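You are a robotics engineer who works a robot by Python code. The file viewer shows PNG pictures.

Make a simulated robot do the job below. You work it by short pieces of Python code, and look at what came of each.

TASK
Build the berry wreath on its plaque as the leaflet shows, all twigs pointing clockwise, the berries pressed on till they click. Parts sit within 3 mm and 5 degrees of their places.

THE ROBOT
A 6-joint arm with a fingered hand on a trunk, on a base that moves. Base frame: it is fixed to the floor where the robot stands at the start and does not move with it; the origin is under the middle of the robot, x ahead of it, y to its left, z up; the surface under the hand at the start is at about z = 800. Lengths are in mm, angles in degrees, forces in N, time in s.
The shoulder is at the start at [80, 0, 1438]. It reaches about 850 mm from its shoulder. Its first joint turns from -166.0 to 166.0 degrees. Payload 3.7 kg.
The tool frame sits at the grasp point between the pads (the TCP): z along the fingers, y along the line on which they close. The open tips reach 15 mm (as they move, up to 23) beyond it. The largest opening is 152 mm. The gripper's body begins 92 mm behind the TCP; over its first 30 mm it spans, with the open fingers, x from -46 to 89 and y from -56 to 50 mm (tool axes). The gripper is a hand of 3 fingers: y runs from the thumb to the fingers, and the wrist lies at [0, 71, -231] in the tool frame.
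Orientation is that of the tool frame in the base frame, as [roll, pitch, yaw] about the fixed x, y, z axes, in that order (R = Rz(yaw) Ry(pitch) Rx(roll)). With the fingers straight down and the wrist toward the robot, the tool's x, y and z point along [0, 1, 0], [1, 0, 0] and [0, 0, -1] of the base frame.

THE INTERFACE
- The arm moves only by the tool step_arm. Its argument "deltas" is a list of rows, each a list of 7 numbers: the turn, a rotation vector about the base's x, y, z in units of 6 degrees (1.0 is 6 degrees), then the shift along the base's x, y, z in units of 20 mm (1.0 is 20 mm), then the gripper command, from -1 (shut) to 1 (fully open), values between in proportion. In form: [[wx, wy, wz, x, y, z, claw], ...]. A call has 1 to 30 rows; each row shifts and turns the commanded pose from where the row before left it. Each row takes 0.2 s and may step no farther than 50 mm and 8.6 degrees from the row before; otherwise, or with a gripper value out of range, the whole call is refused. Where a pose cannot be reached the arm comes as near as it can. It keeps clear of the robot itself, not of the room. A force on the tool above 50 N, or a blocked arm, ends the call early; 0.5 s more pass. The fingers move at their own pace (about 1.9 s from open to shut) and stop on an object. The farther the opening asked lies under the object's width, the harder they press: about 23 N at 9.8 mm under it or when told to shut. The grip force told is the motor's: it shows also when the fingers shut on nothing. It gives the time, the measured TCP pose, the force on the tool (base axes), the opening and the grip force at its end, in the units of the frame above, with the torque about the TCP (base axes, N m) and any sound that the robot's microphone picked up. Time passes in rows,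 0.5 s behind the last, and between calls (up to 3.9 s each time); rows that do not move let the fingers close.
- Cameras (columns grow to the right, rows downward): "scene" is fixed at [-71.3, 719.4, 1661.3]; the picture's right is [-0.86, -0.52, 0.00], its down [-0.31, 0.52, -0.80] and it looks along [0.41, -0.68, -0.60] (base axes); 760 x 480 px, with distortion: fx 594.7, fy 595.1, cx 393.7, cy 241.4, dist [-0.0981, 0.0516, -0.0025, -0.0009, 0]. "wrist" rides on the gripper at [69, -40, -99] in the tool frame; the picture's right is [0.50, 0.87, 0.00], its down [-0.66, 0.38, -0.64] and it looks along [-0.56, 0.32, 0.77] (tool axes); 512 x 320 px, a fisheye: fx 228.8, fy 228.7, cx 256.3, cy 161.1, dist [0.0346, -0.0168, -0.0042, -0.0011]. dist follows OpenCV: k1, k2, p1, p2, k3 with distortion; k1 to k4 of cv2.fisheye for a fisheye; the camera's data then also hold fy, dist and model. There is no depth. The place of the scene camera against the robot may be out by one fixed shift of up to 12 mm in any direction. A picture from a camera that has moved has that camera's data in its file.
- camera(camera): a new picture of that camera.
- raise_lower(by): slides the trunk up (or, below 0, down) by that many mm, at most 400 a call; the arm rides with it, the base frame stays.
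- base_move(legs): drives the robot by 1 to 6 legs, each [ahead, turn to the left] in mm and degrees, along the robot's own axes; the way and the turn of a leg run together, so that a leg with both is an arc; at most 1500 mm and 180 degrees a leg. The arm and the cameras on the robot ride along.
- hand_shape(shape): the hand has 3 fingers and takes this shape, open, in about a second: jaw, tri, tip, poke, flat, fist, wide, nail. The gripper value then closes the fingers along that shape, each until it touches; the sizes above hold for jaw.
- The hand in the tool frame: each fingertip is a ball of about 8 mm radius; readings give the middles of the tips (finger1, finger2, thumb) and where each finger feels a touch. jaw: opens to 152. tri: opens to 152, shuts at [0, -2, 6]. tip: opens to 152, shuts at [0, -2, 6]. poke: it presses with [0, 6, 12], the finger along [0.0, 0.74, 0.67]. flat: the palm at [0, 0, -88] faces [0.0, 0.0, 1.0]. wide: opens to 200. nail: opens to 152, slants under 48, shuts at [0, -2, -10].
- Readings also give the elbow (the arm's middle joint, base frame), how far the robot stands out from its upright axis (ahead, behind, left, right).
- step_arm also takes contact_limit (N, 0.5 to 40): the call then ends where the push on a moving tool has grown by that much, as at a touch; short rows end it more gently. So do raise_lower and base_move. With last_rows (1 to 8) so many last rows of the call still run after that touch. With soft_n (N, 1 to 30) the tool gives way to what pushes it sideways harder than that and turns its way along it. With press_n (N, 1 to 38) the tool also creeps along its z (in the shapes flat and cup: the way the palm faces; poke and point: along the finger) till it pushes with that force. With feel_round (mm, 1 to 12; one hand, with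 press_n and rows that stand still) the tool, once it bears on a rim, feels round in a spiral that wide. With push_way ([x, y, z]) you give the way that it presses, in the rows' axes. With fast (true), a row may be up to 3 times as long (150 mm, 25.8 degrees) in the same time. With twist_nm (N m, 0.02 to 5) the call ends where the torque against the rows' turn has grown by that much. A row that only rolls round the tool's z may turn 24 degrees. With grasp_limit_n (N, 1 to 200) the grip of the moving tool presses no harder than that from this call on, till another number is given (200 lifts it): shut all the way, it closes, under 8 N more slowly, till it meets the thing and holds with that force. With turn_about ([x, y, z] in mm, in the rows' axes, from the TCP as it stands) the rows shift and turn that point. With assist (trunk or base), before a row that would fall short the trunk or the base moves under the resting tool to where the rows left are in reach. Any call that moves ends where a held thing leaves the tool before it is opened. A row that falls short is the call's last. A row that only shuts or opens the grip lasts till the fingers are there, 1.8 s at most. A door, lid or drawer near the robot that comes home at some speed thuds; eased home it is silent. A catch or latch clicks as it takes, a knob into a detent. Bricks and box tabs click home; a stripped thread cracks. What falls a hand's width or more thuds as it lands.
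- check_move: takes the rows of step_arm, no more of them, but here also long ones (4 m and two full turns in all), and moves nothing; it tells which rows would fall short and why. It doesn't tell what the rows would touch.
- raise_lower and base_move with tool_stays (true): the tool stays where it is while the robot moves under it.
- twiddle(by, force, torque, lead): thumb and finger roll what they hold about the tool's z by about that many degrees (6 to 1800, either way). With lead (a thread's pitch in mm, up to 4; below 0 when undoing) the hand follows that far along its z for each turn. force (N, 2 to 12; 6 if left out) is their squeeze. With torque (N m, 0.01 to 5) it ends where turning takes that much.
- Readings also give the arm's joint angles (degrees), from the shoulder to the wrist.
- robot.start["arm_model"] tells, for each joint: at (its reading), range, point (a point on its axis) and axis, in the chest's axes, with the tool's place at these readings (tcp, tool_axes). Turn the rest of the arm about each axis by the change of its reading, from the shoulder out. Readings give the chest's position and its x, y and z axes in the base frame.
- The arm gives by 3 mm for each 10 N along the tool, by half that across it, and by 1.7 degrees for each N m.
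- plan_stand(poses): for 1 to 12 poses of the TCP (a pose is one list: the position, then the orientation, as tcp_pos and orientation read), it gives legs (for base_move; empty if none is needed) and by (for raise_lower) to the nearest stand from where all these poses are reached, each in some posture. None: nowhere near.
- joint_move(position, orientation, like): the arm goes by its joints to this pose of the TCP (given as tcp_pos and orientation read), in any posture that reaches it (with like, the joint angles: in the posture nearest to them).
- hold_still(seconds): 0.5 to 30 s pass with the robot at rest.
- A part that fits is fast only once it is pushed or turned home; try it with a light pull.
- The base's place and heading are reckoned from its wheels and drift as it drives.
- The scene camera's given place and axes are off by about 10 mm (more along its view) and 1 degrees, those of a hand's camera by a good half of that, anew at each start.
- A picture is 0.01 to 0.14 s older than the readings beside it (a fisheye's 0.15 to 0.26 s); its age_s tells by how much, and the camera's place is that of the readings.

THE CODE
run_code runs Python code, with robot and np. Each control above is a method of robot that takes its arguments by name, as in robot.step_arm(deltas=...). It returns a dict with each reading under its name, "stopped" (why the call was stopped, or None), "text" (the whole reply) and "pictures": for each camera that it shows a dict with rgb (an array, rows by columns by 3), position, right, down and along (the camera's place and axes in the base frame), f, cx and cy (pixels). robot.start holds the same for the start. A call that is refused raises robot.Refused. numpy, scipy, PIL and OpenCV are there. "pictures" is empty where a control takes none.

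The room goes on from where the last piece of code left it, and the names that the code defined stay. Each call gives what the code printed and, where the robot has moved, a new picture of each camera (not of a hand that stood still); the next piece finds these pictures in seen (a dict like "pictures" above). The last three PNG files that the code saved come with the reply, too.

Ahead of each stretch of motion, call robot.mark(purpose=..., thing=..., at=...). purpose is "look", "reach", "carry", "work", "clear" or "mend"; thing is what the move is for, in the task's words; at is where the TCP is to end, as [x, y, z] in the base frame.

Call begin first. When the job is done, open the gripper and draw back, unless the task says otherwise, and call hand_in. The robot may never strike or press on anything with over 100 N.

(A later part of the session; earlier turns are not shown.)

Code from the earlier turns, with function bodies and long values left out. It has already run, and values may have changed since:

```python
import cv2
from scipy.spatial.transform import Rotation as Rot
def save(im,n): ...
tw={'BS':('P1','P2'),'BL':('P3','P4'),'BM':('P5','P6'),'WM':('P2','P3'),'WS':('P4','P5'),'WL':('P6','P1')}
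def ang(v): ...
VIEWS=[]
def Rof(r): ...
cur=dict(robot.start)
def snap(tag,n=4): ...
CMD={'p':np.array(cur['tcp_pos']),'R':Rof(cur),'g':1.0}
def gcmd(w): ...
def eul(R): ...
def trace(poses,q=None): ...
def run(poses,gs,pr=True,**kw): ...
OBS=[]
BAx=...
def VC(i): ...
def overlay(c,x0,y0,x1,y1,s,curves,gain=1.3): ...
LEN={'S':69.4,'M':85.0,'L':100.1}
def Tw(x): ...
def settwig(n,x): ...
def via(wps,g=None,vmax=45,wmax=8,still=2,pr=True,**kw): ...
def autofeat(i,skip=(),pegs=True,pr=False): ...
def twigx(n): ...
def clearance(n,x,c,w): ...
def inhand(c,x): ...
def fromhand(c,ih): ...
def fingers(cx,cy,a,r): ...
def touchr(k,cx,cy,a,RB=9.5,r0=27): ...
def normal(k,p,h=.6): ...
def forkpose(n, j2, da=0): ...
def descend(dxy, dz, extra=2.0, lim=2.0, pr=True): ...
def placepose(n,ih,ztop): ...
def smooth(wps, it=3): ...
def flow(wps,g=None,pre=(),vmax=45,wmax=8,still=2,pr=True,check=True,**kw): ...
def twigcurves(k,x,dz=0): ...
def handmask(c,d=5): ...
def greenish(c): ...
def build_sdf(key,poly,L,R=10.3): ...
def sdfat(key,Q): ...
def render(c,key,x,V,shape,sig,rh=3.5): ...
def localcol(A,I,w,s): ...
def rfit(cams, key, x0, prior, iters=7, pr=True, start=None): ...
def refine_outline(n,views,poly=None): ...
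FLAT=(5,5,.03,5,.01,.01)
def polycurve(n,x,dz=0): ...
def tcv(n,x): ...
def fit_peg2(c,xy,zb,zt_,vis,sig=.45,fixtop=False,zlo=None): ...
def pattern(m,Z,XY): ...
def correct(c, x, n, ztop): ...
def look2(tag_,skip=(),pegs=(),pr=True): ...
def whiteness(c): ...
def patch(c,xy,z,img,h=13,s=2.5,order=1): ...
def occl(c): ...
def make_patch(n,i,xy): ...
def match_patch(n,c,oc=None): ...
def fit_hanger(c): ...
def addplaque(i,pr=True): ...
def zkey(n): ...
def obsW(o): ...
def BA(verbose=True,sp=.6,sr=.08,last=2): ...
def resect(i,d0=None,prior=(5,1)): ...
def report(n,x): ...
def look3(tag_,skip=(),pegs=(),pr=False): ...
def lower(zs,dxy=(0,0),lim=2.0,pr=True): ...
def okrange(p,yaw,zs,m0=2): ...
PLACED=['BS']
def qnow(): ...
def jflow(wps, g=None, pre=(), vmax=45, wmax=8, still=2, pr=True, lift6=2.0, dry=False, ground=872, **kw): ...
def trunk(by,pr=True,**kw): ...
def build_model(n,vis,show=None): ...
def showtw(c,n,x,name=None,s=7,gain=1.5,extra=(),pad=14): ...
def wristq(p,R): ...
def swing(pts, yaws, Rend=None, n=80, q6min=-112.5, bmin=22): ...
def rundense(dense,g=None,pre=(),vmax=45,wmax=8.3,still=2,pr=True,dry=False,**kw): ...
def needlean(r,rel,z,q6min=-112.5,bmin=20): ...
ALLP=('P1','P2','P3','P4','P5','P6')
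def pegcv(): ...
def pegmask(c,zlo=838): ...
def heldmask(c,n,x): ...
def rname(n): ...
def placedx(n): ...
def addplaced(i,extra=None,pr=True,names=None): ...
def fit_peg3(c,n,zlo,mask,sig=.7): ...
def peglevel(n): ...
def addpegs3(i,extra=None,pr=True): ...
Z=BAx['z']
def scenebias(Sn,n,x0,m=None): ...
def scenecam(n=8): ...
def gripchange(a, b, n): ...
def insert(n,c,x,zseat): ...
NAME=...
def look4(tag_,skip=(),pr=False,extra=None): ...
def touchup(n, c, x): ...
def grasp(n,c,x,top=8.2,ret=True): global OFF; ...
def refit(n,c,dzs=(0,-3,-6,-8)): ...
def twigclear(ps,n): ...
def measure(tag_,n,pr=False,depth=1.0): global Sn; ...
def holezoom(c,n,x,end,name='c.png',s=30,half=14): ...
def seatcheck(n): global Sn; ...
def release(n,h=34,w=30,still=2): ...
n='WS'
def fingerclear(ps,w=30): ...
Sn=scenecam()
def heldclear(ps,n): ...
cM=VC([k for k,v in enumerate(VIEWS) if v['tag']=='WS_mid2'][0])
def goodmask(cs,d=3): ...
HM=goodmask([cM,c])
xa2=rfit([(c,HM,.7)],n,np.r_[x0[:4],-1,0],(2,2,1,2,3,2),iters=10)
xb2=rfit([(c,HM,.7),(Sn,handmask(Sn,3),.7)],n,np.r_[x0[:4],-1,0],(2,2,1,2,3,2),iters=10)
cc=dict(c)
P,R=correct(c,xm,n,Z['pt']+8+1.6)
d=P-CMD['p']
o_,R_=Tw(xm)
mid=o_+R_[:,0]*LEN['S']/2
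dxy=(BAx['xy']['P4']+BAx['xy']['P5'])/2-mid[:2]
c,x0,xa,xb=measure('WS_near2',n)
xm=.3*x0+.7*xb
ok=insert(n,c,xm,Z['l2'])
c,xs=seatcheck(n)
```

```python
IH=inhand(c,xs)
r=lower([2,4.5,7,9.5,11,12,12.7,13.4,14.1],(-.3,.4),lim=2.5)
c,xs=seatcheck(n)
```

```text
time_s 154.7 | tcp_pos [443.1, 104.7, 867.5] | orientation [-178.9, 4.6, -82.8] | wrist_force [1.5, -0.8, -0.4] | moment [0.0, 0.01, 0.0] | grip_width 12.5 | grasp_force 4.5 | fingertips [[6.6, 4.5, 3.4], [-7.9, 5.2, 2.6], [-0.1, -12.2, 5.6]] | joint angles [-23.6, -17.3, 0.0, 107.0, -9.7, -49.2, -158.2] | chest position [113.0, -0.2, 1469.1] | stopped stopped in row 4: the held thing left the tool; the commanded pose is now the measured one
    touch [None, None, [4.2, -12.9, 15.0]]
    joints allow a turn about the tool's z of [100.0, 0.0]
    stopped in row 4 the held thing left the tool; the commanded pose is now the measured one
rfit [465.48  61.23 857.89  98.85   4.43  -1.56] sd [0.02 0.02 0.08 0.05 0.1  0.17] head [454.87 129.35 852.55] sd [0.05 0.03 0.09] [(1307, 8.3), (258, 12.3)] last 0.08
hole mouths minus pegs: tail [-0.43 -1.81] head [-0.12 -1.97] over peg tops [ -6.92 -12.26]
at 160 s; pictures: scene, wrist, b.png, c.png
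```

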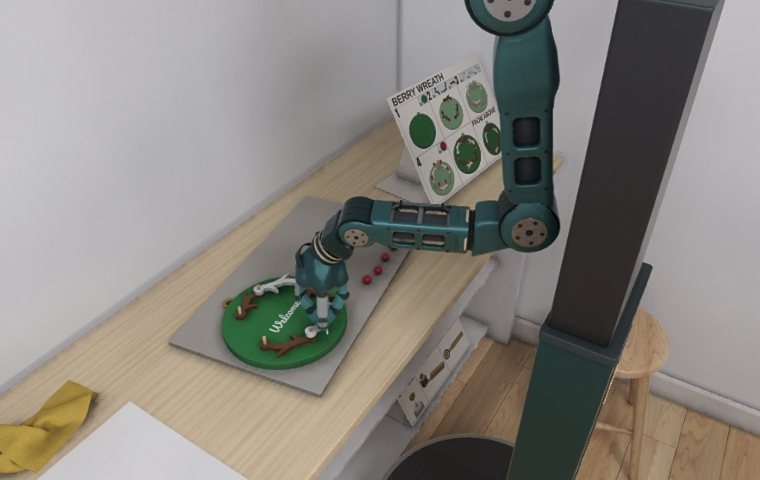

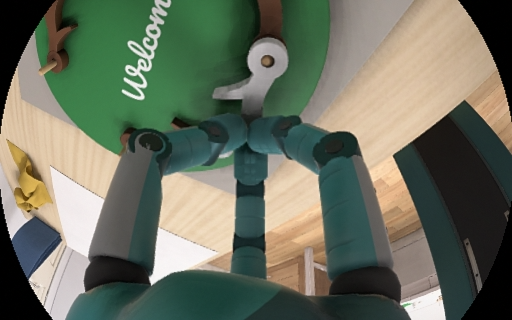

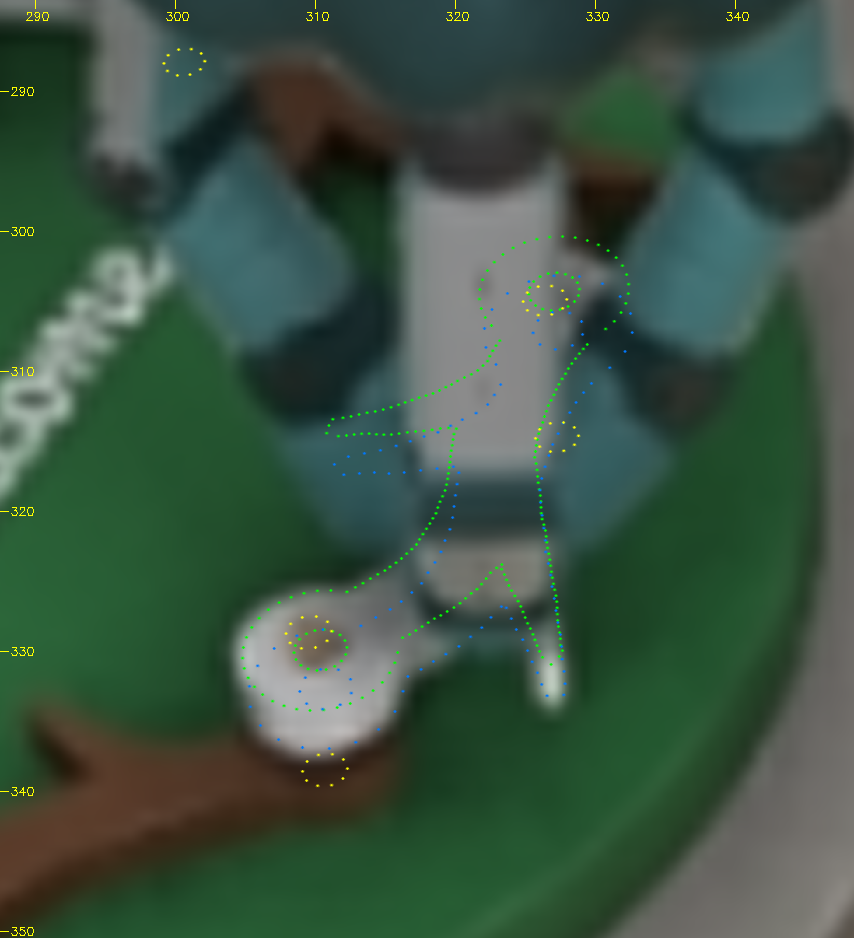

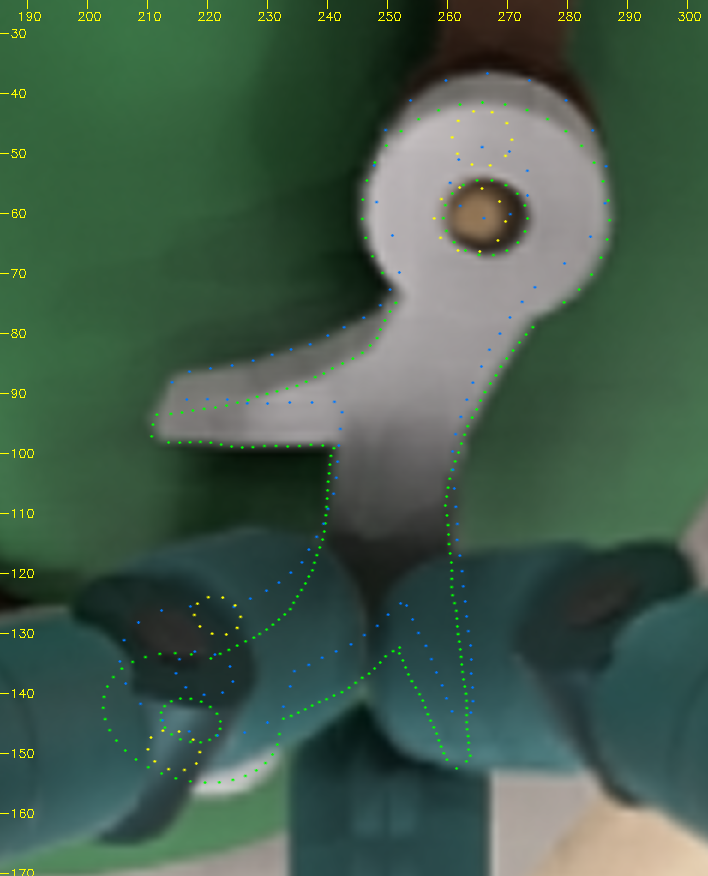

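```python
pS=np.array(cur['tcp_pos'])+[1.0,0.2,1.2]; CMD['p']=np.array(cur['tcp_pos']); CMD['R']=Rof(cur)
RS=CMD['R']; pS=CMD['p'].copy()
robot.mark(purpose='clear',thing=NAME[n],at=list(np.round(pS+[0,0,24])))
r=run([(pS+[0,0,dz],RS) for dz in (0.5,1,3,9,18,24,24,24)],gcmd(30))
def placedcheck(n,x0,prior=(2,2,4,2,4,4)):
    global Sn
    snap(n+'_done'); i=len(VIEWS)-1; autofeat(i,(),False); addplaque(i,False); addplaced(i,heldmask(VC(i),n,x0),False,[k for k in PLACED if k!=n]); addpegs3(i,heldmask(VC(i),n,x0),False)
    BAx['d'][i]=resect(i,prior=(.7,.08)); c=VC(i); Sn=scenecam()
    xs2=rfit([(c,np.maximum(handmask(c,3),pegmask(c,x0[2])),.7),(Sn,np.maximum(handmask(Sn,3),pegmask(Sn,x0[2])),.7)],n,x0,prior,iters=10); report(n,xs2)
    showtw(Sn,n,xs2,'b.png',14,1.0,pegcv(),16); showtw(c,n,xs2,'c.png',7,1.0,pegcv(),16)
    return c,xs2
c,xs2=placedcheck(n,placedx(n))
```

```text
time_s 163.1 | tcp_pos [443.2, 106.1, 892.3] | orientation [-178.9, 4.6, -82.8] | wrist_force [0.7, -0.4, 1.0] | moment [0.0, 0.02, 0.0] | grip_width 29.7 | grasp_force 0.0 | fingertips [[20.0, 12.1, 6.0], [-20.5, 10.8, 6.5], [-0.3, -23.1, 6.4]] | joint angles [-23.9, -17.8, 0.0, 112.7, -9.3, -54.5, -159.0] | chest position [112.7, -0.2, 1469.2] | stopped None
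    mean force [-0.23, 0.17, -0.06]
    joints allow a turn about the tool's z of [90.0, 0.0]
resect [-0.4  -0.7   0.36  0.02  0.01 -0.15] H1(0.1,0.0) H3(-0.0,0.1) R1BSt(-0.1,0.1) R1BSh(0.1,0.0) P1(-0.3,-0.1) P1T(-0.3,-0.1)
rfit [466.84  62.02 849.3   99.3    1.34   0.4 ] sd [0.02 0.03 0.1  0.03 0.11 0.16] head [455.66 130.25 847.69] sd [0.02 0.03 0.08] [(1575, 13.6), (331, 11.8)] last 0.1
hole mouths minus pegs: tail [ 0.59 -0.64] head [ 0.34 -0.69] over peg tops [-15.54 -17.15]
at 163 s; pictures: scene, wrist, b.png, c.png
```

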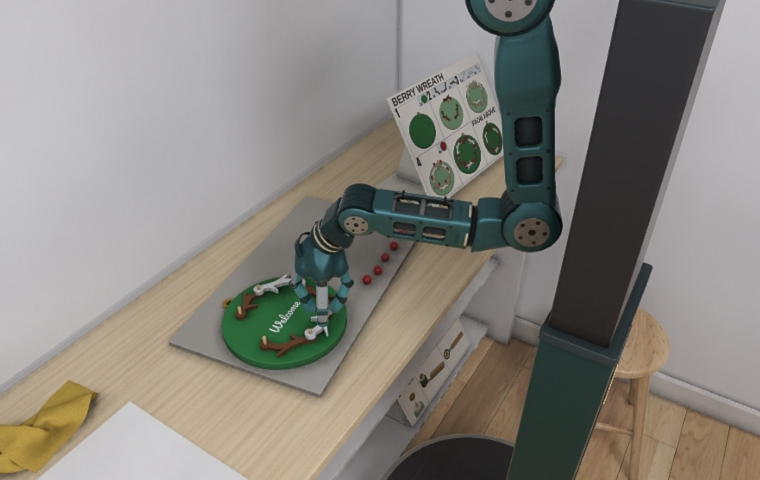

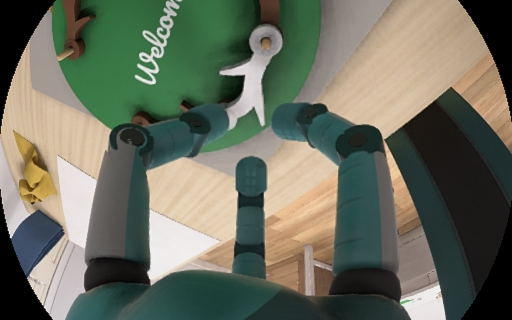

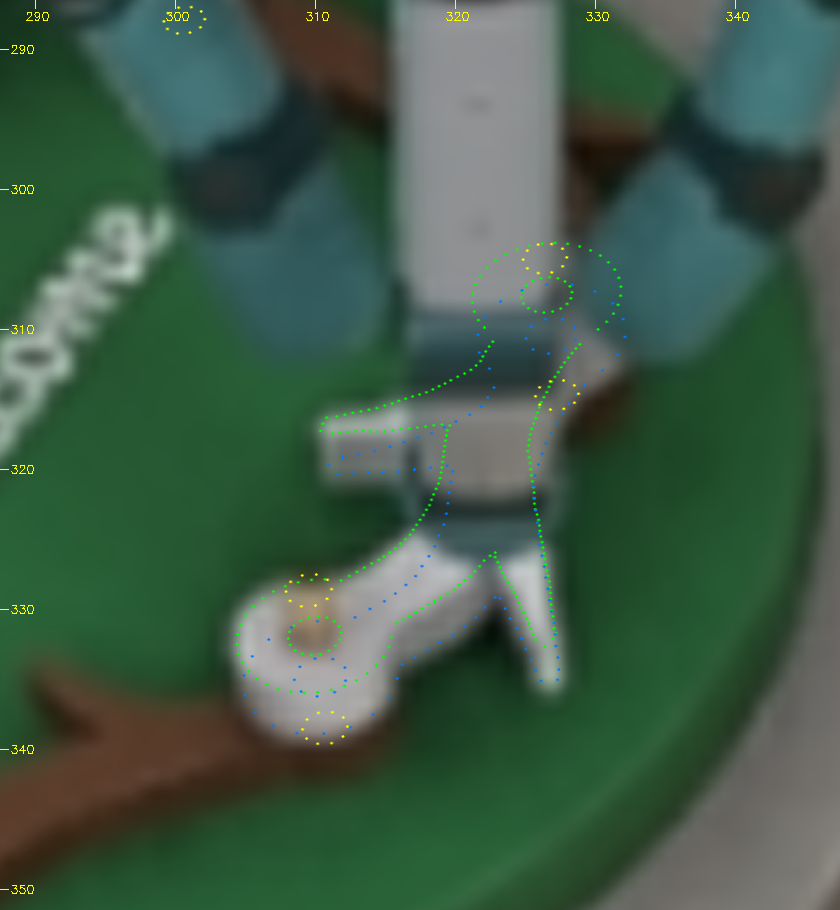

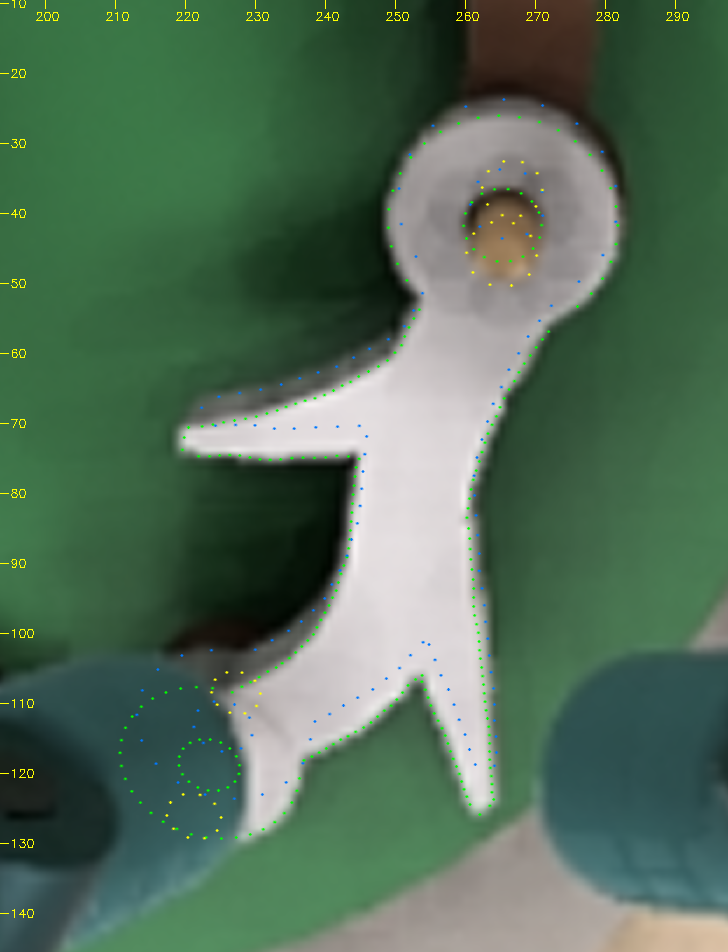

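```python
PLACED.append('WS')
for e in 'th': BAx['xy'].pop('WS'+e,None)
n='WL'
p,yaw=forkpose(n,1); Ph=np.r_[p[:2],Z['tw']+21.5]; print(Ph,yaw)
robot.mark(purpose='reach',thing=NAME[n],at=list(np.round(np.r_[p[:2],Z['tw']+8])))
ps=jflow([((560,-50,912),-116),(Ph+[0,0,62],yaw)],dry=True,still=1); trace(ps[::2]); print(fingerclear(ps))
```

```text
[ 650.94758521 -237.37037915  842.22432581] -148.78860876500357
rows 12 min z 891.9 max tilt 4.1 camera x 600 q end [  23.   30.    0.   56.  -28.  -55. -134.]
[461.  92. 892.] [-179.1    4.   -86.8] [ -20.  -15.    0.  111.  -10.  -55. -159.] 0.0
[517.  33. 898.] [-179.6    2.  -100.8] [  -9.   -7.    0.  105.  -13.  -59. -157.] 0.0
[563. -35. 901.] [ 179.9    0.7 -114.5] [   2.    1.    0.   97.  -16.  -61. -154.] 0.0
[ 605. -105.  899.] [ 179.7    0.  -127.7] [  10.   11.    0.   85.  -20.  -60. -148.] 0.0
[ 638. -180.  898.] [ 179.8   -0.  -140.2] [  18.   22.    0.   68.  -24.  -57. -140.] 0.0
[ 651. -237.  904.] [ 180.    -0.  -148.8] [  23.   30.    0.   56.  -28.  -55. -134.] 0.0
[ 16.5 874.7]
at 163 s; pictures: none, as the robot has not moved
```

```python
r=jflow([((560,-50,912),-116),(Ph+[0,0,66],yaw)],still=0)
r=trunk(-58)
r=via([(Ph,yaw)],vmax=8,still=3)
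c=look4('WL_hover',(n,),True)
x=rfit([(c,handmask(c,5),.7)],n,twigx(n),FLAT); print(np.round(x-twigx(n),2)); clearance(n,x,c,30)
showtw(c,n,x,'a.png',6,1.0,(),25)
Sn=scenecam()
for nn in ('WS','WM'):
    q=rfit([(Sn,np.maximum(handmask(Sn,3),pegmask(Sn,847)),.7)],nn,placedx(nn),(.4,.4,3,.5,3,3),iters=8); report(nn,q)
save(overlay(Sn,215,265,355,375,8,pegcv(),1.2),'b.png')
```

```text
rows 11 min z 891.9 max tilt 4.1 camera x 600 q end [  23.   29.    0.   57.  -27.  -56. -135.]
time_s 165.8 | tcp_pos [648.0, -237.0, 909.4] | orientation [179.9, 0.1, -148.7] | wrist_force [-0.3, 0.6, -0.3] | moment [0.0, -0.01, 0.01] | grip_width 29.7 | grasp_force 0.2 | fingertips [[20.0, 12.1, 6.0], [-20.8, 12.1, 6.3], [-0.3, -23.1, 6.4]] | joint angles [22.9, 28.7, 0.0, 58.6, -26.7, -56.1, -135.4] | chest position [112.6, -0.3, 1469.2] | stopped None
    joints allow a turn about the tool's z of [50.0, -20.0]
time_s 167.1 | tcp_pos [649.7, -237.4, 851.6] | orientation [-180.0, 0.1, -148.6] | wrist_force [0.0, -0.3, -0.8] | moment [0.0, 0.02, -0.03] | grip_width 29.7 | grasp_force 0.1 | fingertips [[20.0, 12.1, 6.0], [-20.8, 12.1, 6.3], [-0.3, -23.1, 6.4]] | joint angles [22.8, 28.8, 0.0, 57.8, -27.1, -55.4, -134.9] | chest position [113.7, 1.4, 1414.2] | stopped None
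time_s 168.1 | tcp_pos [649.2, -238.2, 843.5] | orientation [-180.0, 0.1, -148.6] | wrist_force [-0.1, -0.5, 0.2] | moment [-0.03, 0.02, -0.01] | grip_width 29.7 | grasp_force 0.0 | fingertips [[20.0, 12.1, 6.0], [-20.8, 12.1, 6.3], [-0.3, -23.1, 6.4]] | joint angles [22.9, 29.4, 0.0, 55.1, -27.7, -53.5, -133.8] | chest position [113.8, 1.3, 1414.2] | stopped None
    mean force [0.25, -0.03, -0.27]
    joints allow a turn about the tool's z of [40.0, -20.0]
features []
75 []
tcpE [ 649.74 -237.66  843.6 ] [ 180.     0.1 -148.6] cmd [ 650.95 -237.37  842.22] [ 180.     0.  -148.8] off [-1.21 -0.29  1.37]
rfit [ 619.01 -180.11  820.76  -80.8    -0.      0.  ] sd [0.03 0.02 0.02 0.02 0.01 0.01] head [ 634.98 -278.74  820.77] sd [0.02 0.02 0.03] [(1940, 8.5)] last 0.0
[-0.53 -0.25  0.04 -0.01 -0.    0.  ]
clearance f1,f2,thumb [5.2, 4.0, 2.9] centre [61.7 21.1 22.8]
rfit [466.55  62.53 848.63  99.51   0.26  -0.17] sd [0.14 0.16 0.15 0.1  0.18 0.25] head [455.12 130.72 848.32] sd [0.15 0.15 0.28] [(509, 11.1)] last 0.05
hole mouths minus pegs: tail [0.37 0.03] head [-0.14 -0.05] over peg tops [-16.21 -16.52]
rfit [ 619.19   87.36  847.71 -134.05    0.52    0.34] sd [0.14 0.13 0.15 0.24 0.22 0.38] head [560.1   26.27 846.93] sd [0.33 0.33 0.4 ] [(597, 11.5)] last 0.09
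hole mouths minus pegs: tail [-0.26  0.26] head [ 0.57 -0.53] over peg tops [-17.13 -17.91]
at 168 s; pictures: scene, wrist, a.png, b.png
```

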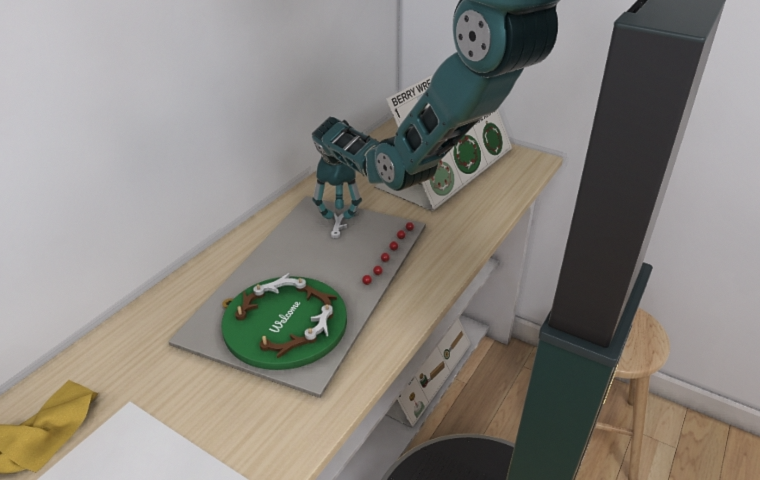

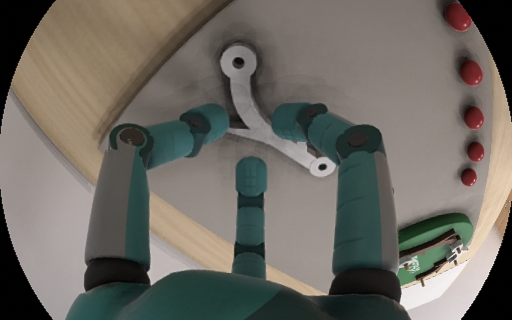

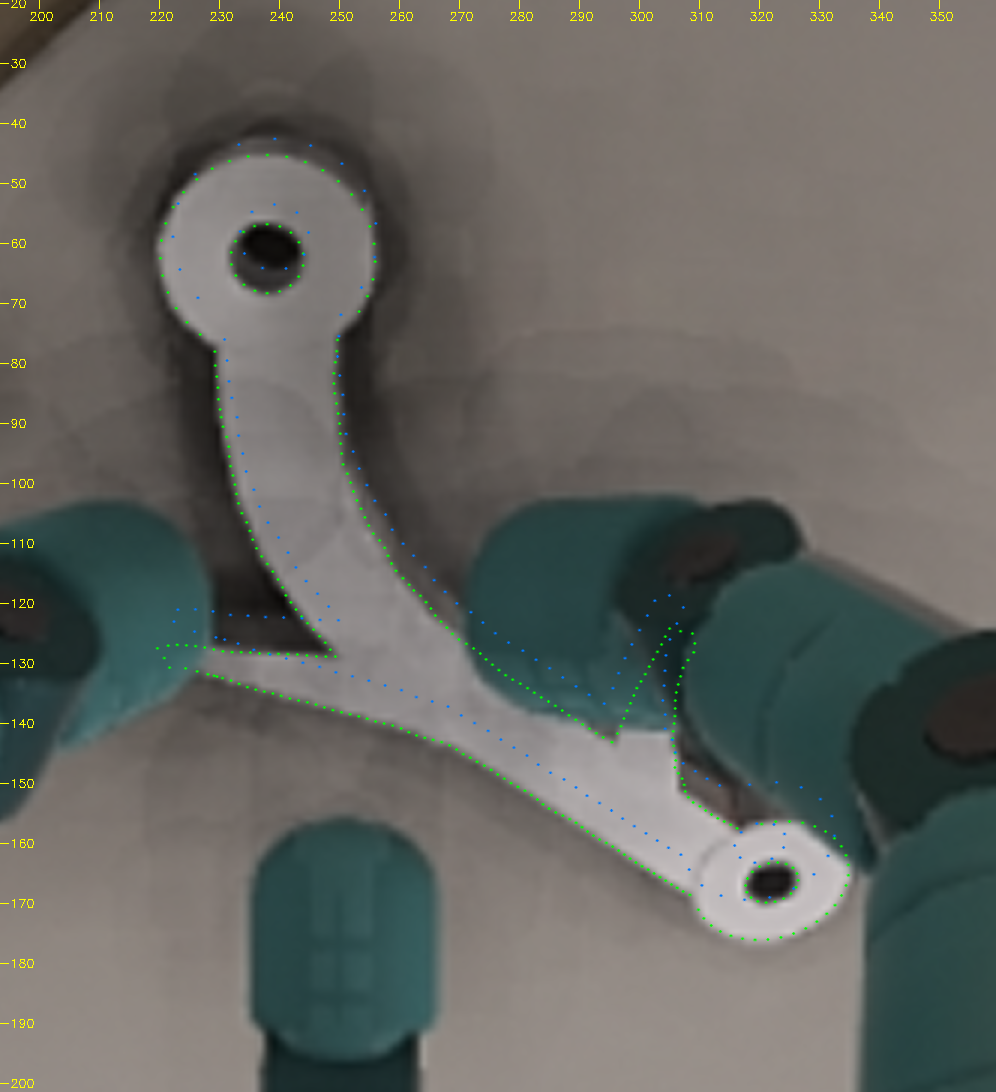

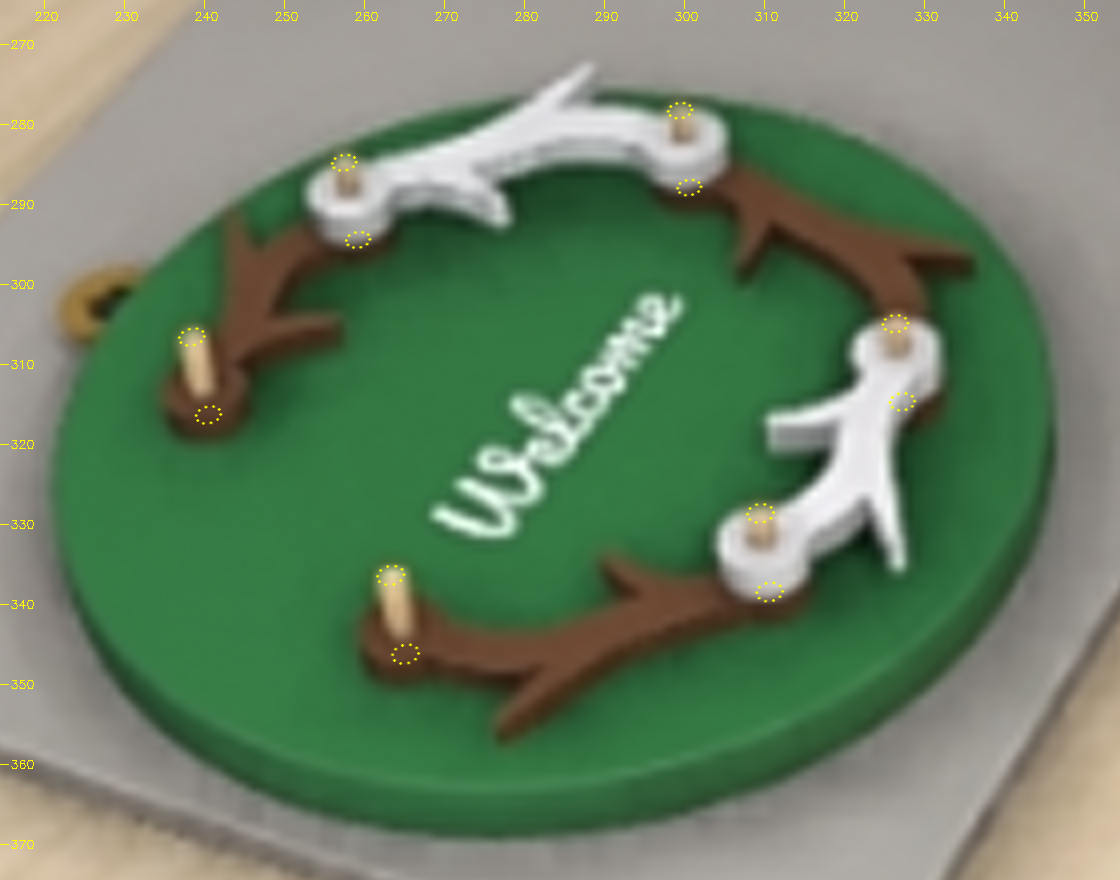

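```python
xf=rfit([(c,handmask(c,5),.7)],n,x,(5,5,2,5,.01,.01)); print(xf[2]-x[2])
xg=.5*x+.5*xf
c,x=grasp(n,c,xg,8.3)
if cur['grasp_force']>4 and all(t is not None for t in cur['touch']):
    IH=inhand(c,x)
    P,R=placepose(n,IH,Z['pt']+8+19); print(P,eul(R))
    robot.mark(purpose='carry',thing=NAME[n],at=list(np.round(P)))
    pS=CMD['p'].copy(); RS=CMD['R']
    r=run([(pS+[0,0,dz],RS) for dz in (2,4.5,6,6,6)],-1)
    snap('WL_up'); c=VC(len(VIEWS)-1); res=refit(n,c,(0,-6))
    print([np.round(inhand(c,q)[0],2) for q in res])
    showtw(c,n,res[1],'a.png',6,1.0,(),25)
```

```text
rfit [ 618.94 -180.18  820.93  -80.79   -0.      0.  ] sd [0.03 0.02 0.04 0.02 0.01 0.01] head [ 634.93 -278.81  820.93] sd [0.02 0.02 0.04] [(1941, 8.6)] last 0.0
0.16419486283291462
time_s 169.5 | tcp_pos [650.9, -236.7, 829.0] | orientation [-180.0, 0.1, -148.6] | wrist_force [-0.9, 0.0, -0.3] | moment [0.01, 0.04, 0.0] | grip_width 29.7 | grasp_force 0.1 | fingertips [[20.0, 12.1, 6.0], [-20.8, 12.1, 6.3], [-0.3, -23.1, 6.4]] | joint angles [22.8, 30.5, 0.0, 49.8, -29.3, -49.9, -131.1] | chest position [113.9, 1.3, 1414.2] | stopped None
    joints allow a turn about the tool's z of [30.0, -20.0]
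rfit [ 618.59 -179.46  820.37  -80.8    -0.01   -0.  ] sd [0.02 0.02 0.03 0.02 0.01 0.01] head [ 634.57 -278.09  820.38] sd [0.02 0.02 0.04] [(2438, 10.0)] last 0.01
clearance f1,f2,thumb [4.3, 4.9, 3.5] centre [61.5 22.1  8.7]
time_s 171.3 | tcp_pos [650.7, -237.1, 829.7] | orientation [-179.9, 0.1, -148.6] | wrist_force [-0.4, 0.9, 2.2] | moment [-0.04, -0.01, 0.01] | grip_width 15.9 | grasp_force 5.4 | fingertips [[14.9, 9.6, 6.1], [-12.4, 8.0, 4.9], [0.3, -13.1, 4.9]] | joint angles [22.8, 30.5, 0.0, 50.0, -29.3, -50.0, -131.3] | chest position [113.5, 1.6, 1414.2] | stopped None
    mean force [0.18, 0.37, 1.16]
    touch [[10.4, 6.6, 8.5], [-8.1, 6.8, 8.8], [1.8, -10.2, 8.8]]
    joints allow a turn about the tool's z of [30.0, -20.0]
rfit [ 620.38 -179.91  821.28  -82.95   -0.01   -0.  ] sd [0.03 0.02 0.04 0.02 0.01 0.01] head [ 632.63 -279.08  821.31] sd [0.02 0.02 0.05] [(1584, 8.4)] last 0.03
in hand [-4.5836206  65.14480256  9.05411594]
[580.62702299 190.34133542 892.94633105] [-179.9    0.1  -86.5]
time_s 172.5 | tcp_pos [648.5, -236.8, 834.2] | orientation [-180.0, 0.1, -148.6] | wrist_force [0.6, -0.6, -1.2] | moment [0.02, 0.01, -0.02] | grip_width 16.7 | grasp_force 5.0 | fingertips [[11.8, 6.8, 4.6], [-11.0, 7.1, 5.3], [0.2, -10.6, 4.3]] | joint angles [22.8, 30.0, 0.0, 51.9, -28.7, -51.3, -132.2] | chest position [113.6, 1.5, 1414.1] | stopped None
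    mean force [-0.85, 0.22, 0.54]
    touch [[7.3, 10.6, 12.7], [-7.3, 10.8, 13.9], [-0.3, -11.1, 12.8]]
    joints allow a turn about the tool's z of [40.0, -20.0]
rfit [ 620.4  -179.92  821.97  -84.07   -0.38    0.78] sd [0.04 0.03 0.05 0.03 0.08 0.27] head [ 630.72 -279.3   822.63] sd [0.04 0.03 0.16] [(1442, 9.1)] last 0.11
rfit [ 620.44 -179.95  821.98  -84.12   -0.47    0.54] sd [0.04 0.03 0.05 0.03 0.08 0.26] head [ 630.68 -279.34  822.8 ] sd [0.04 0.03 0.16] [(1451, 8.9)] last 0.04
[array([-5.38, 63.38, 12.58]), array([-5.39, 63.33, 12.57])]
at 172 s; pictures: scene, wrist, a.png
```

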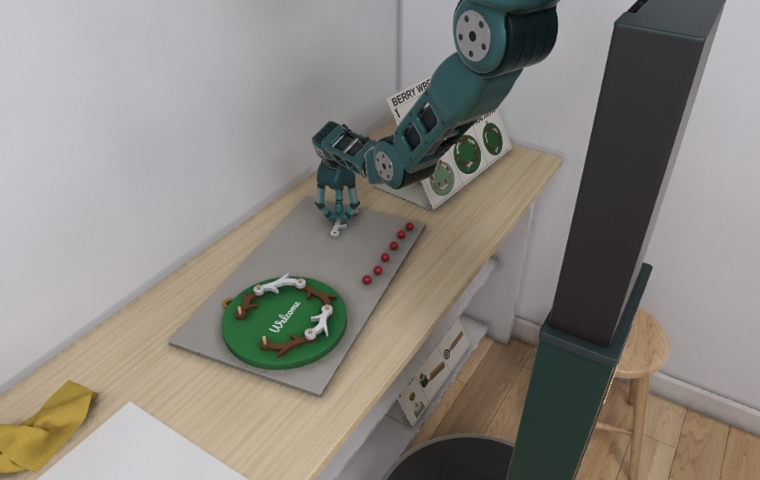

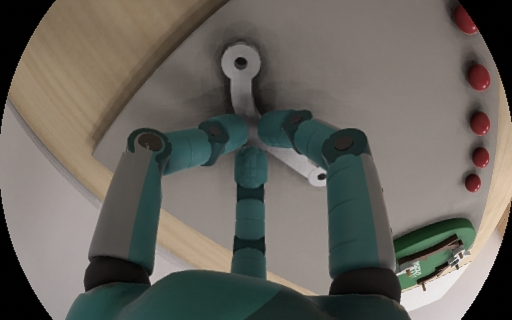

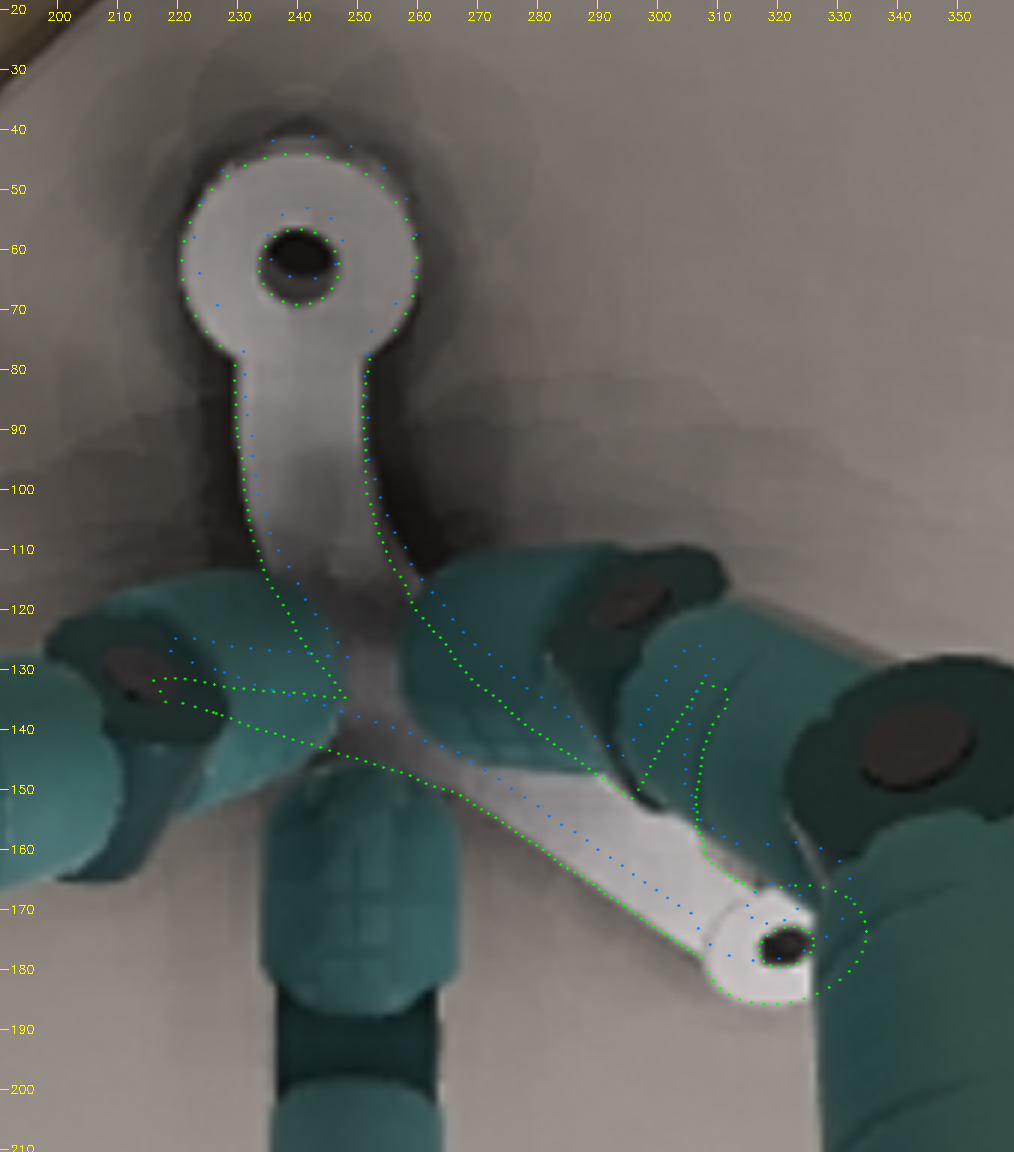

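```python
IH=inhand(c,res[0])
r=run([(pS+[0,0,dz],RS) for dz in (9,15,23,28,28,28)],-1)
snap('WL_up2'); c=VC(len(VIEWS)-1); res=refit(n,c,(0,))
ih=inhand(c,res[0]); print(np.round(ih[0]-IH[0],2),np.round(Rot.from_matrix(ih[1]@IH[1].T).as_rotvec(degrees=True),2))
IH=ih
P,R=placepose(n,IH,Z['pt']+8+16); print(P,eul(R)); yE=ang(R[:,0])%360
pS=CMD['p'].copy(); yS=ang(CMD['R'][:,0])%360
dense=swing([pS,(660,-170,895),(650,40,905),P],[yS,yS+10,yE-20,yE],R,q6min=-113.5)
print(heldclear(dense,n)); ps=rundense(dense,dry=True,still=3,vmax=40)
```

```text
time_s 173.7 | tcp_pos [649.0, -235.7, 855.7] | orientation [-180.0, 0.1, -148.6] | wrist_force [0.6, -0.3, 0.7] | moment [0.0, 0.0, -0.01] | grip_width 16.7 | grasp_force 3.2 | fingertips [[12.0, 6.8, 3.9], [-11.3, 7.1, 3.6], [0.2, -12.2, 3.7]] | joint angles [22.8, 28.8, 0.0, 59.0, -26.7, -56.5, -135.6] | chest position [113.9, 1.3, 1414.2] | stopped None
    mean force [0.18, -0.33, -0.15]
    touch [[7.9, 10.0, 13.2], [-6.6, 10.6, 12.3], None]
    joints allow a turn about the tool's z of [50.0, -20.0]
rfit [ 619.92 -180.82  843.66  -82.69   -0.64    3.41] sd [0.04 0.03 0.05 0.03 0.09 0.24] head [ 632.63 -279.92  844.79] sd [0.05 0.03 0.17] [(1431, 6.5)] last 0.03
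[ 1.75 -0.79  0.38] [ 1.27 -2.28 -1.4 ]
[578.39521745 191.43407382 891.81312827] [178.   -2.7 -86.7]
max lean 0.0 ends [0. 0. 0. 0.]
[16.  99.  21.7]
rows 16 min z 864.4 camera x 656
[ 653. -219.  864.] [ 179.8   -0.2 -146.1] [  21.   28.    0.   63.  -26.  -59. -138.] 0.0
[ 653. -147.  883.] [ 179.4   -0.8 -135.3] [  13.   22.    0.   76.  -22.  -65. -145.] 0.0
[647. -74. 892.] [ 179.1   -1.2 -124.4] [   5.   18.    0.   84.  -21.  -69. -149.] 0.0
[637.  -1. 896.] [ 178.8   -1.7 -113.7] [  -5.   16.    0.   89.  -20.  -71. -152.] 0.0
[621.  71. 897.] [ 178.5   -2.  -103.3] [ -14.   14.    0.   92.  -19.  -72. -153.] 0.0
[599. 142. 895.] [178.2  -2.4 -93.4] [ -24.   14.    0.   92.  -19.  -72. -153.] 0.0
[578. 191. 892.] [178.   -2.7 -86.7] [ -32.   14.    0.   91.  -20.  -72. -152.] 0.0
[578. 191. 892.] [178.   -2.7 -86.7] [ -32.   14.    0.   91.  -20.  -72. -152.] 0.0
every row is in reach
fingertips at the last pose, as now bent (base frame): [[570.0, 180.0, 889.0], [570.0, 203.0, 888.0], [588.0, 193.0, 888.0]]
at 174 s; pictures: scene, wrist
```

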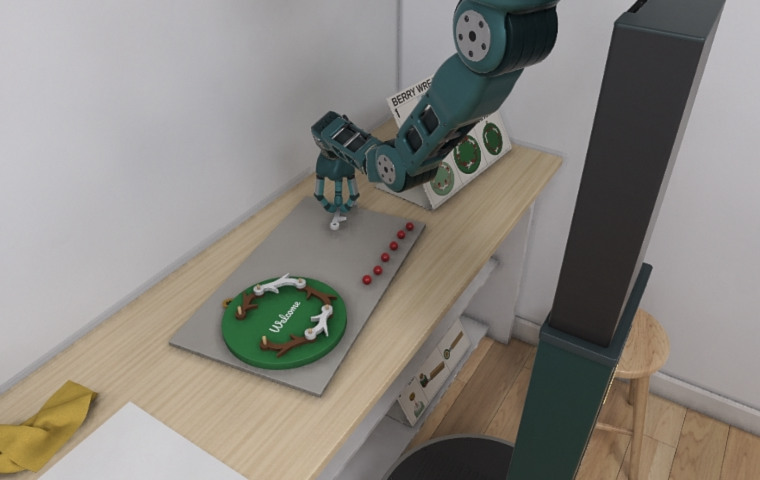

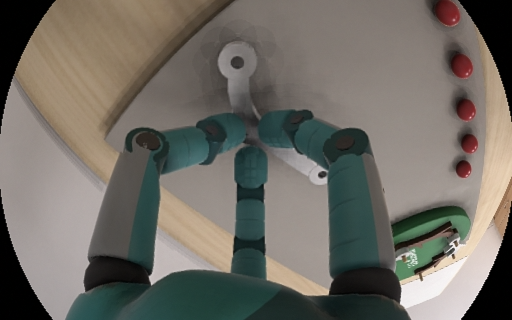

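```python
r=rundense(dense,still=2,vmax=40)
print(r['stopped'])
c,x0,xa,xb=measure('WL_over',n,True)
```

```text
rows 15 min z 864.4 camera x 656
time_s 176.9 | tcp_pos [575.2, 192.5, 891.8] | orientation [177.9, -2.6, -86.8] | wrist_force [0.3, 1.2, -0.3] | moment [0.0, 0.02, -0.01] | grip_width 15.5 | grasp_force 5.0 | fingertips [[12.0, 6.8, 3.9], [-11.0, 6.4, 5.2], [-0.1, -12.3, 5.9]] | joint angles [-32.2, 13.8, 0.0, 91.2, -20.2, -72.5, -151.6] | chest position [113.8, 1.2, 1414.2] | stopped None
    mean force [0.09, 0.01, -0.46]
    touch [[7.6, 10.2, 12.9], [-6.6, 9.1, 13.4], [-0.5, -12.1, 14.7]]
    joints allow a turn about the tool's z of [90.0, -10.0]
None
features []
80 [('H1', [-0.09, -1.8], 0.15), ('H2', [0.31, -0.89], 0.1), ('H3', [0.09, -1.42], 0.08)]
  placed WS [ 0.52 -1.92  0.    0.76] 0.71
  peg P4 [ 0.77 -1.46] 2.98 89 [0.76 0.5  0.18]
  peg P5 [0.68 0.98] 2.97 70 [0.82 0.54 0.19]
resect [-0.17  1.32 -0.16  0.02  0.03  0.23] H1(-1.0,0.1) H2(0.0,0.1) H3(-0.5,0.1) R2WSt(0.8,-0.4) R2WSh(0.7,-0.5) P4(0.3,1.2) P4T(0.2,1.4) P5(1.7,-0.9) P5T(1.9,-1.0)
tcpE [575.12 194.19 891.98] [177.9  -2.6 -86.5] cmd [578.4  191.43 891.81] [178.   -2.7 -86.7] off [-3.27  2.75  0.16]
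by grip: hole mouths minus pegs: tail [-3.39  2.6 ] head [-3.13  2.87] over peg tops [16.33 16.  ]
rfit [512.57 193.99 880.41 -21.1   -0.62  -2.07] sd [0.02 0.04 0.05 0.03 0.07 0.25] head [605.78 158.02 881.5 ] sd [0.02 0.03 0.13] [(1480, 9.8)] last 0.09
hole mouths minus pegs: tail [-2.86  2.77] head [-2.86  2.37] over peg tops [15.58 16.66]
rfit [512.6  194.   880.51 -21.12  -0.59  -2.27] sd [0.02 0.03 0.04 0.02 0.05 0.23] head [605.8  158.01 881.54] sd [0.01 0.02 0.08] [(1481, 9.7), (513, 10.0)] last 0.06
hole mouths minus pegs: tail [-2.84  2.76] head [-2.85  2.32] over peg tops [15.67 16.71]
at 177 s; pictures: scene, wrist, a.png, b.png
```

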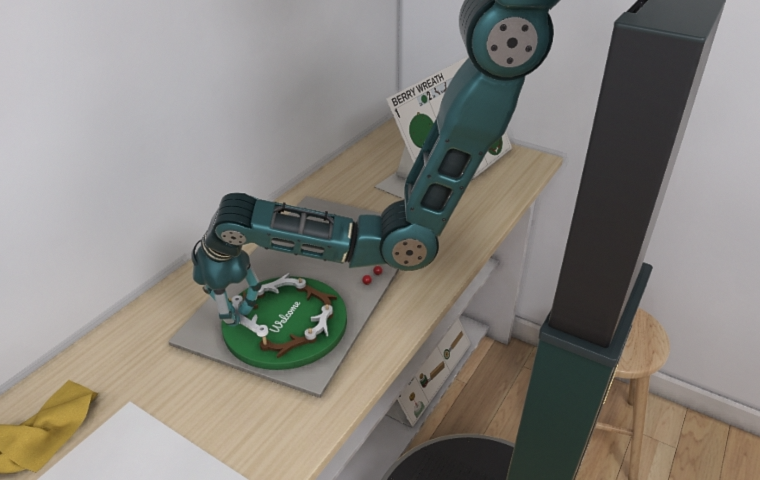

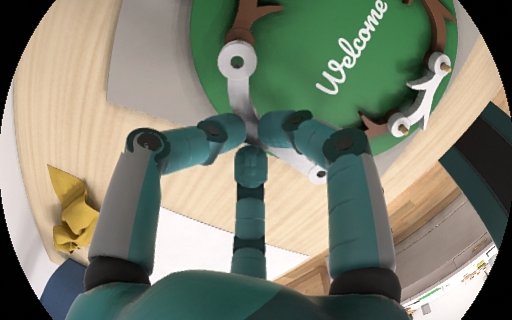

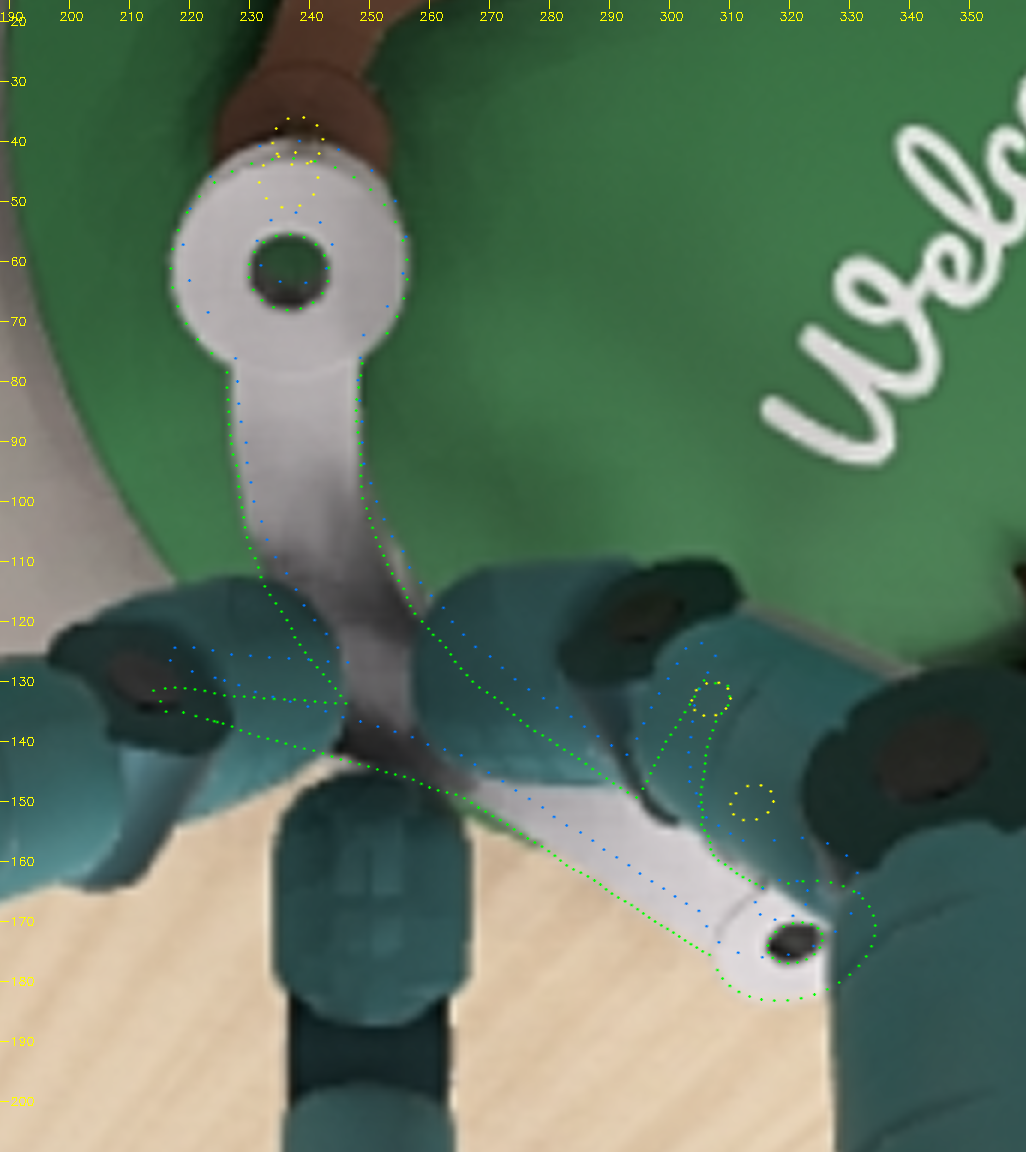

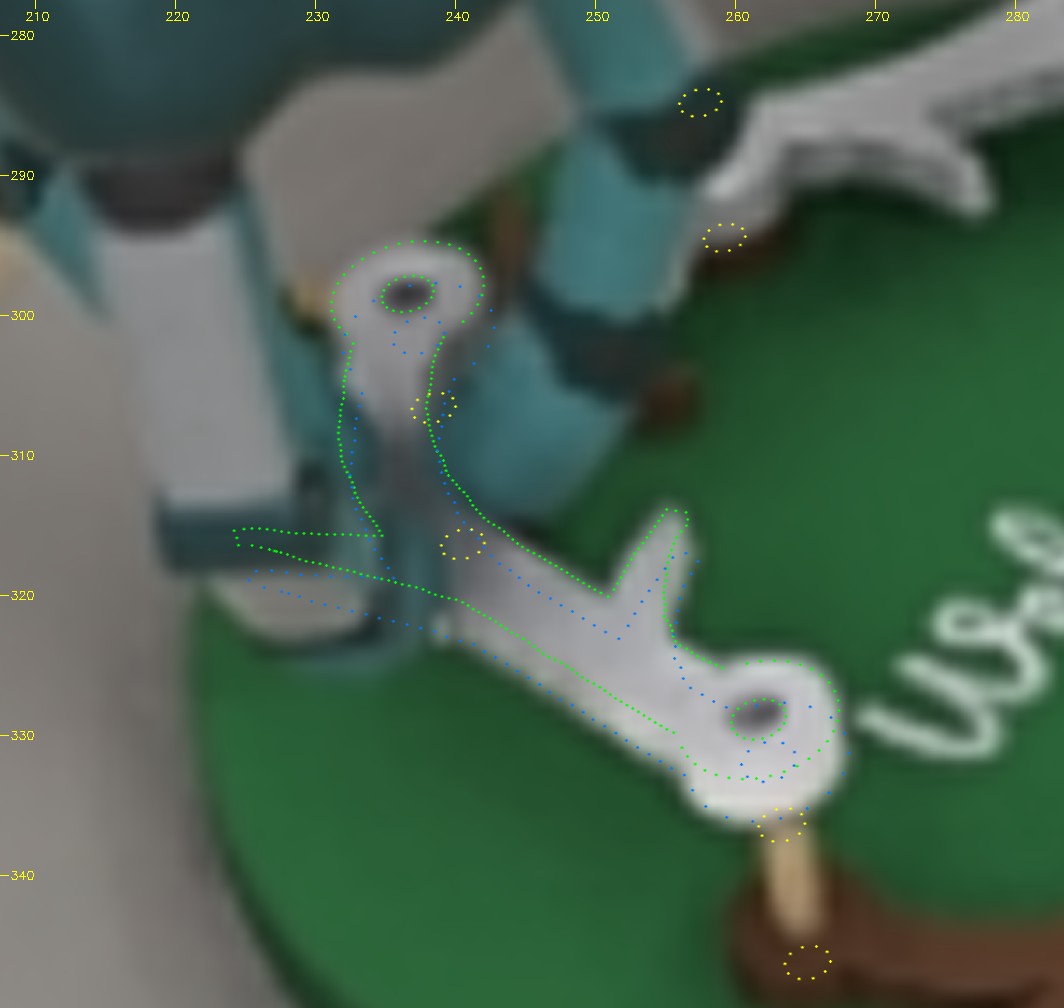

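```python
i=len(VIEWS)-1
OBS[:]=[o for o in OBS if not (o[0]==i and (o[1][0]=='P' or o[1].startswith('R2WS')))]
BAx['xy']['R2WSt']=np.array([466.7,62.3]); BAx['xy']['R2WSh']=np.array([455.4,130.5])
iv=[k for k,v in enumerate(VIEWS) if v['tag']=='WS_done'][0]; addplaced(iv,None,True,['WS'])
_addpegs3=addpegs3
def addpegs3(i,extra=None,pr=True):
    # only pegs that carry no white twig yet
    global ALLP
    keep=ALLP; ALLP=[k for k in keep if not any(k in tw[m] for m in PLACED if m[0]=='W')]
    try: _addpegs3(i,extra,pr)
    finally: ALLP=keep
BAx['d'][i]=np.zeros(6); BAx['d'][i]=resect(i,prior=(1.2,.1)); addplaced(i,heldmask(c,n,xb),True,['WS']); BAx['d'][i]=resect(i,prior=(1.2,.1))
c=VC(i); print(c['tcpE'])
xa=rfit([(c,handmask(c,3),.7)],n,xa,(2,2,1,2,2,2),iters=7); report(n,xa)
xb=rfit([(c,handmask(c,3),.7),(Sn,handmask(Sn,3),.7)],n,xb,(2,2,1,2,2,2),iters=8); report(n,xb)
xs_=rfit([(Sn,handmask(Sn,3),.7)],n,xb,(3,3,.1,2,.1,.1),iters=8); report(n,xs_)
save(overlay(c,200,0,290,80,12,tcv('BS',placedx('BS'))+pegcv(),1.5),'a.png')
```

```text
placed WS [-0.03  0.03  0.01 -0.1 ] 0.77
resect [ 1.    1.59  0.62 -0.05 -0.01 -0.11] H1(-0.2,-0.1) H2(0.2,0.1) H3(-0.0,0.0)
  placed WS [ 0.14 -0.32  0.    0.37] 0.75
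resect [ 1.14  1.54  0.53 -0.07 -0.03 -0.24] H1(-0.1,-0.0) H2(0.2,-0.1) H3(0.0,-0.0) R2WSt(-0.0,0.1) R2WSh(-0.2,0.0)
[576.43563601 194.40290365 892.66230331]
rfit [513.9  194.72 881.03 -21.59  -0.74  -2.29] sd [0.02 0.04 0.05 0.03 0.07 0.25] head [606.81 157.96 882.32] sd [0.02 0.03 0.13] [(1485, 9.8)] last 0.04
hole mouths minus pegs: tail [-1.52  3.47] head [-1.83  2.27] over peg tops [16.2  17.48]
rfit [513.62 194.38 880.87 -21.26  -0.4   -1.61] sd [0.02 0.05 0.04 0.03 0.06 0.26] head [606.74 158.15 881.57] sd [0.01 0.03 0.1 ] [(1449, 10.6), (516, 10.9)] last 0.09
hole mouths minus pegs: tail [-1.81  3.23] head [-1.91  2.56] over peg tops [16.03 16.73]
rfit [513.14 194.11 880.85 -21.05  -0.3   -1.61] sd [0.1  0.09 0.08 0.09 0.07 0.1 ] head [606.39 158.22 881.37] sd [0.1  0.13 0.15] [(512, 9.1)] last 0.02
hole mouths minus pegs: tail [-2.3   2.97] head [-2.27  2.64] over peg tops [16.02 16.53]
at 177 s; pictures: a.png
```

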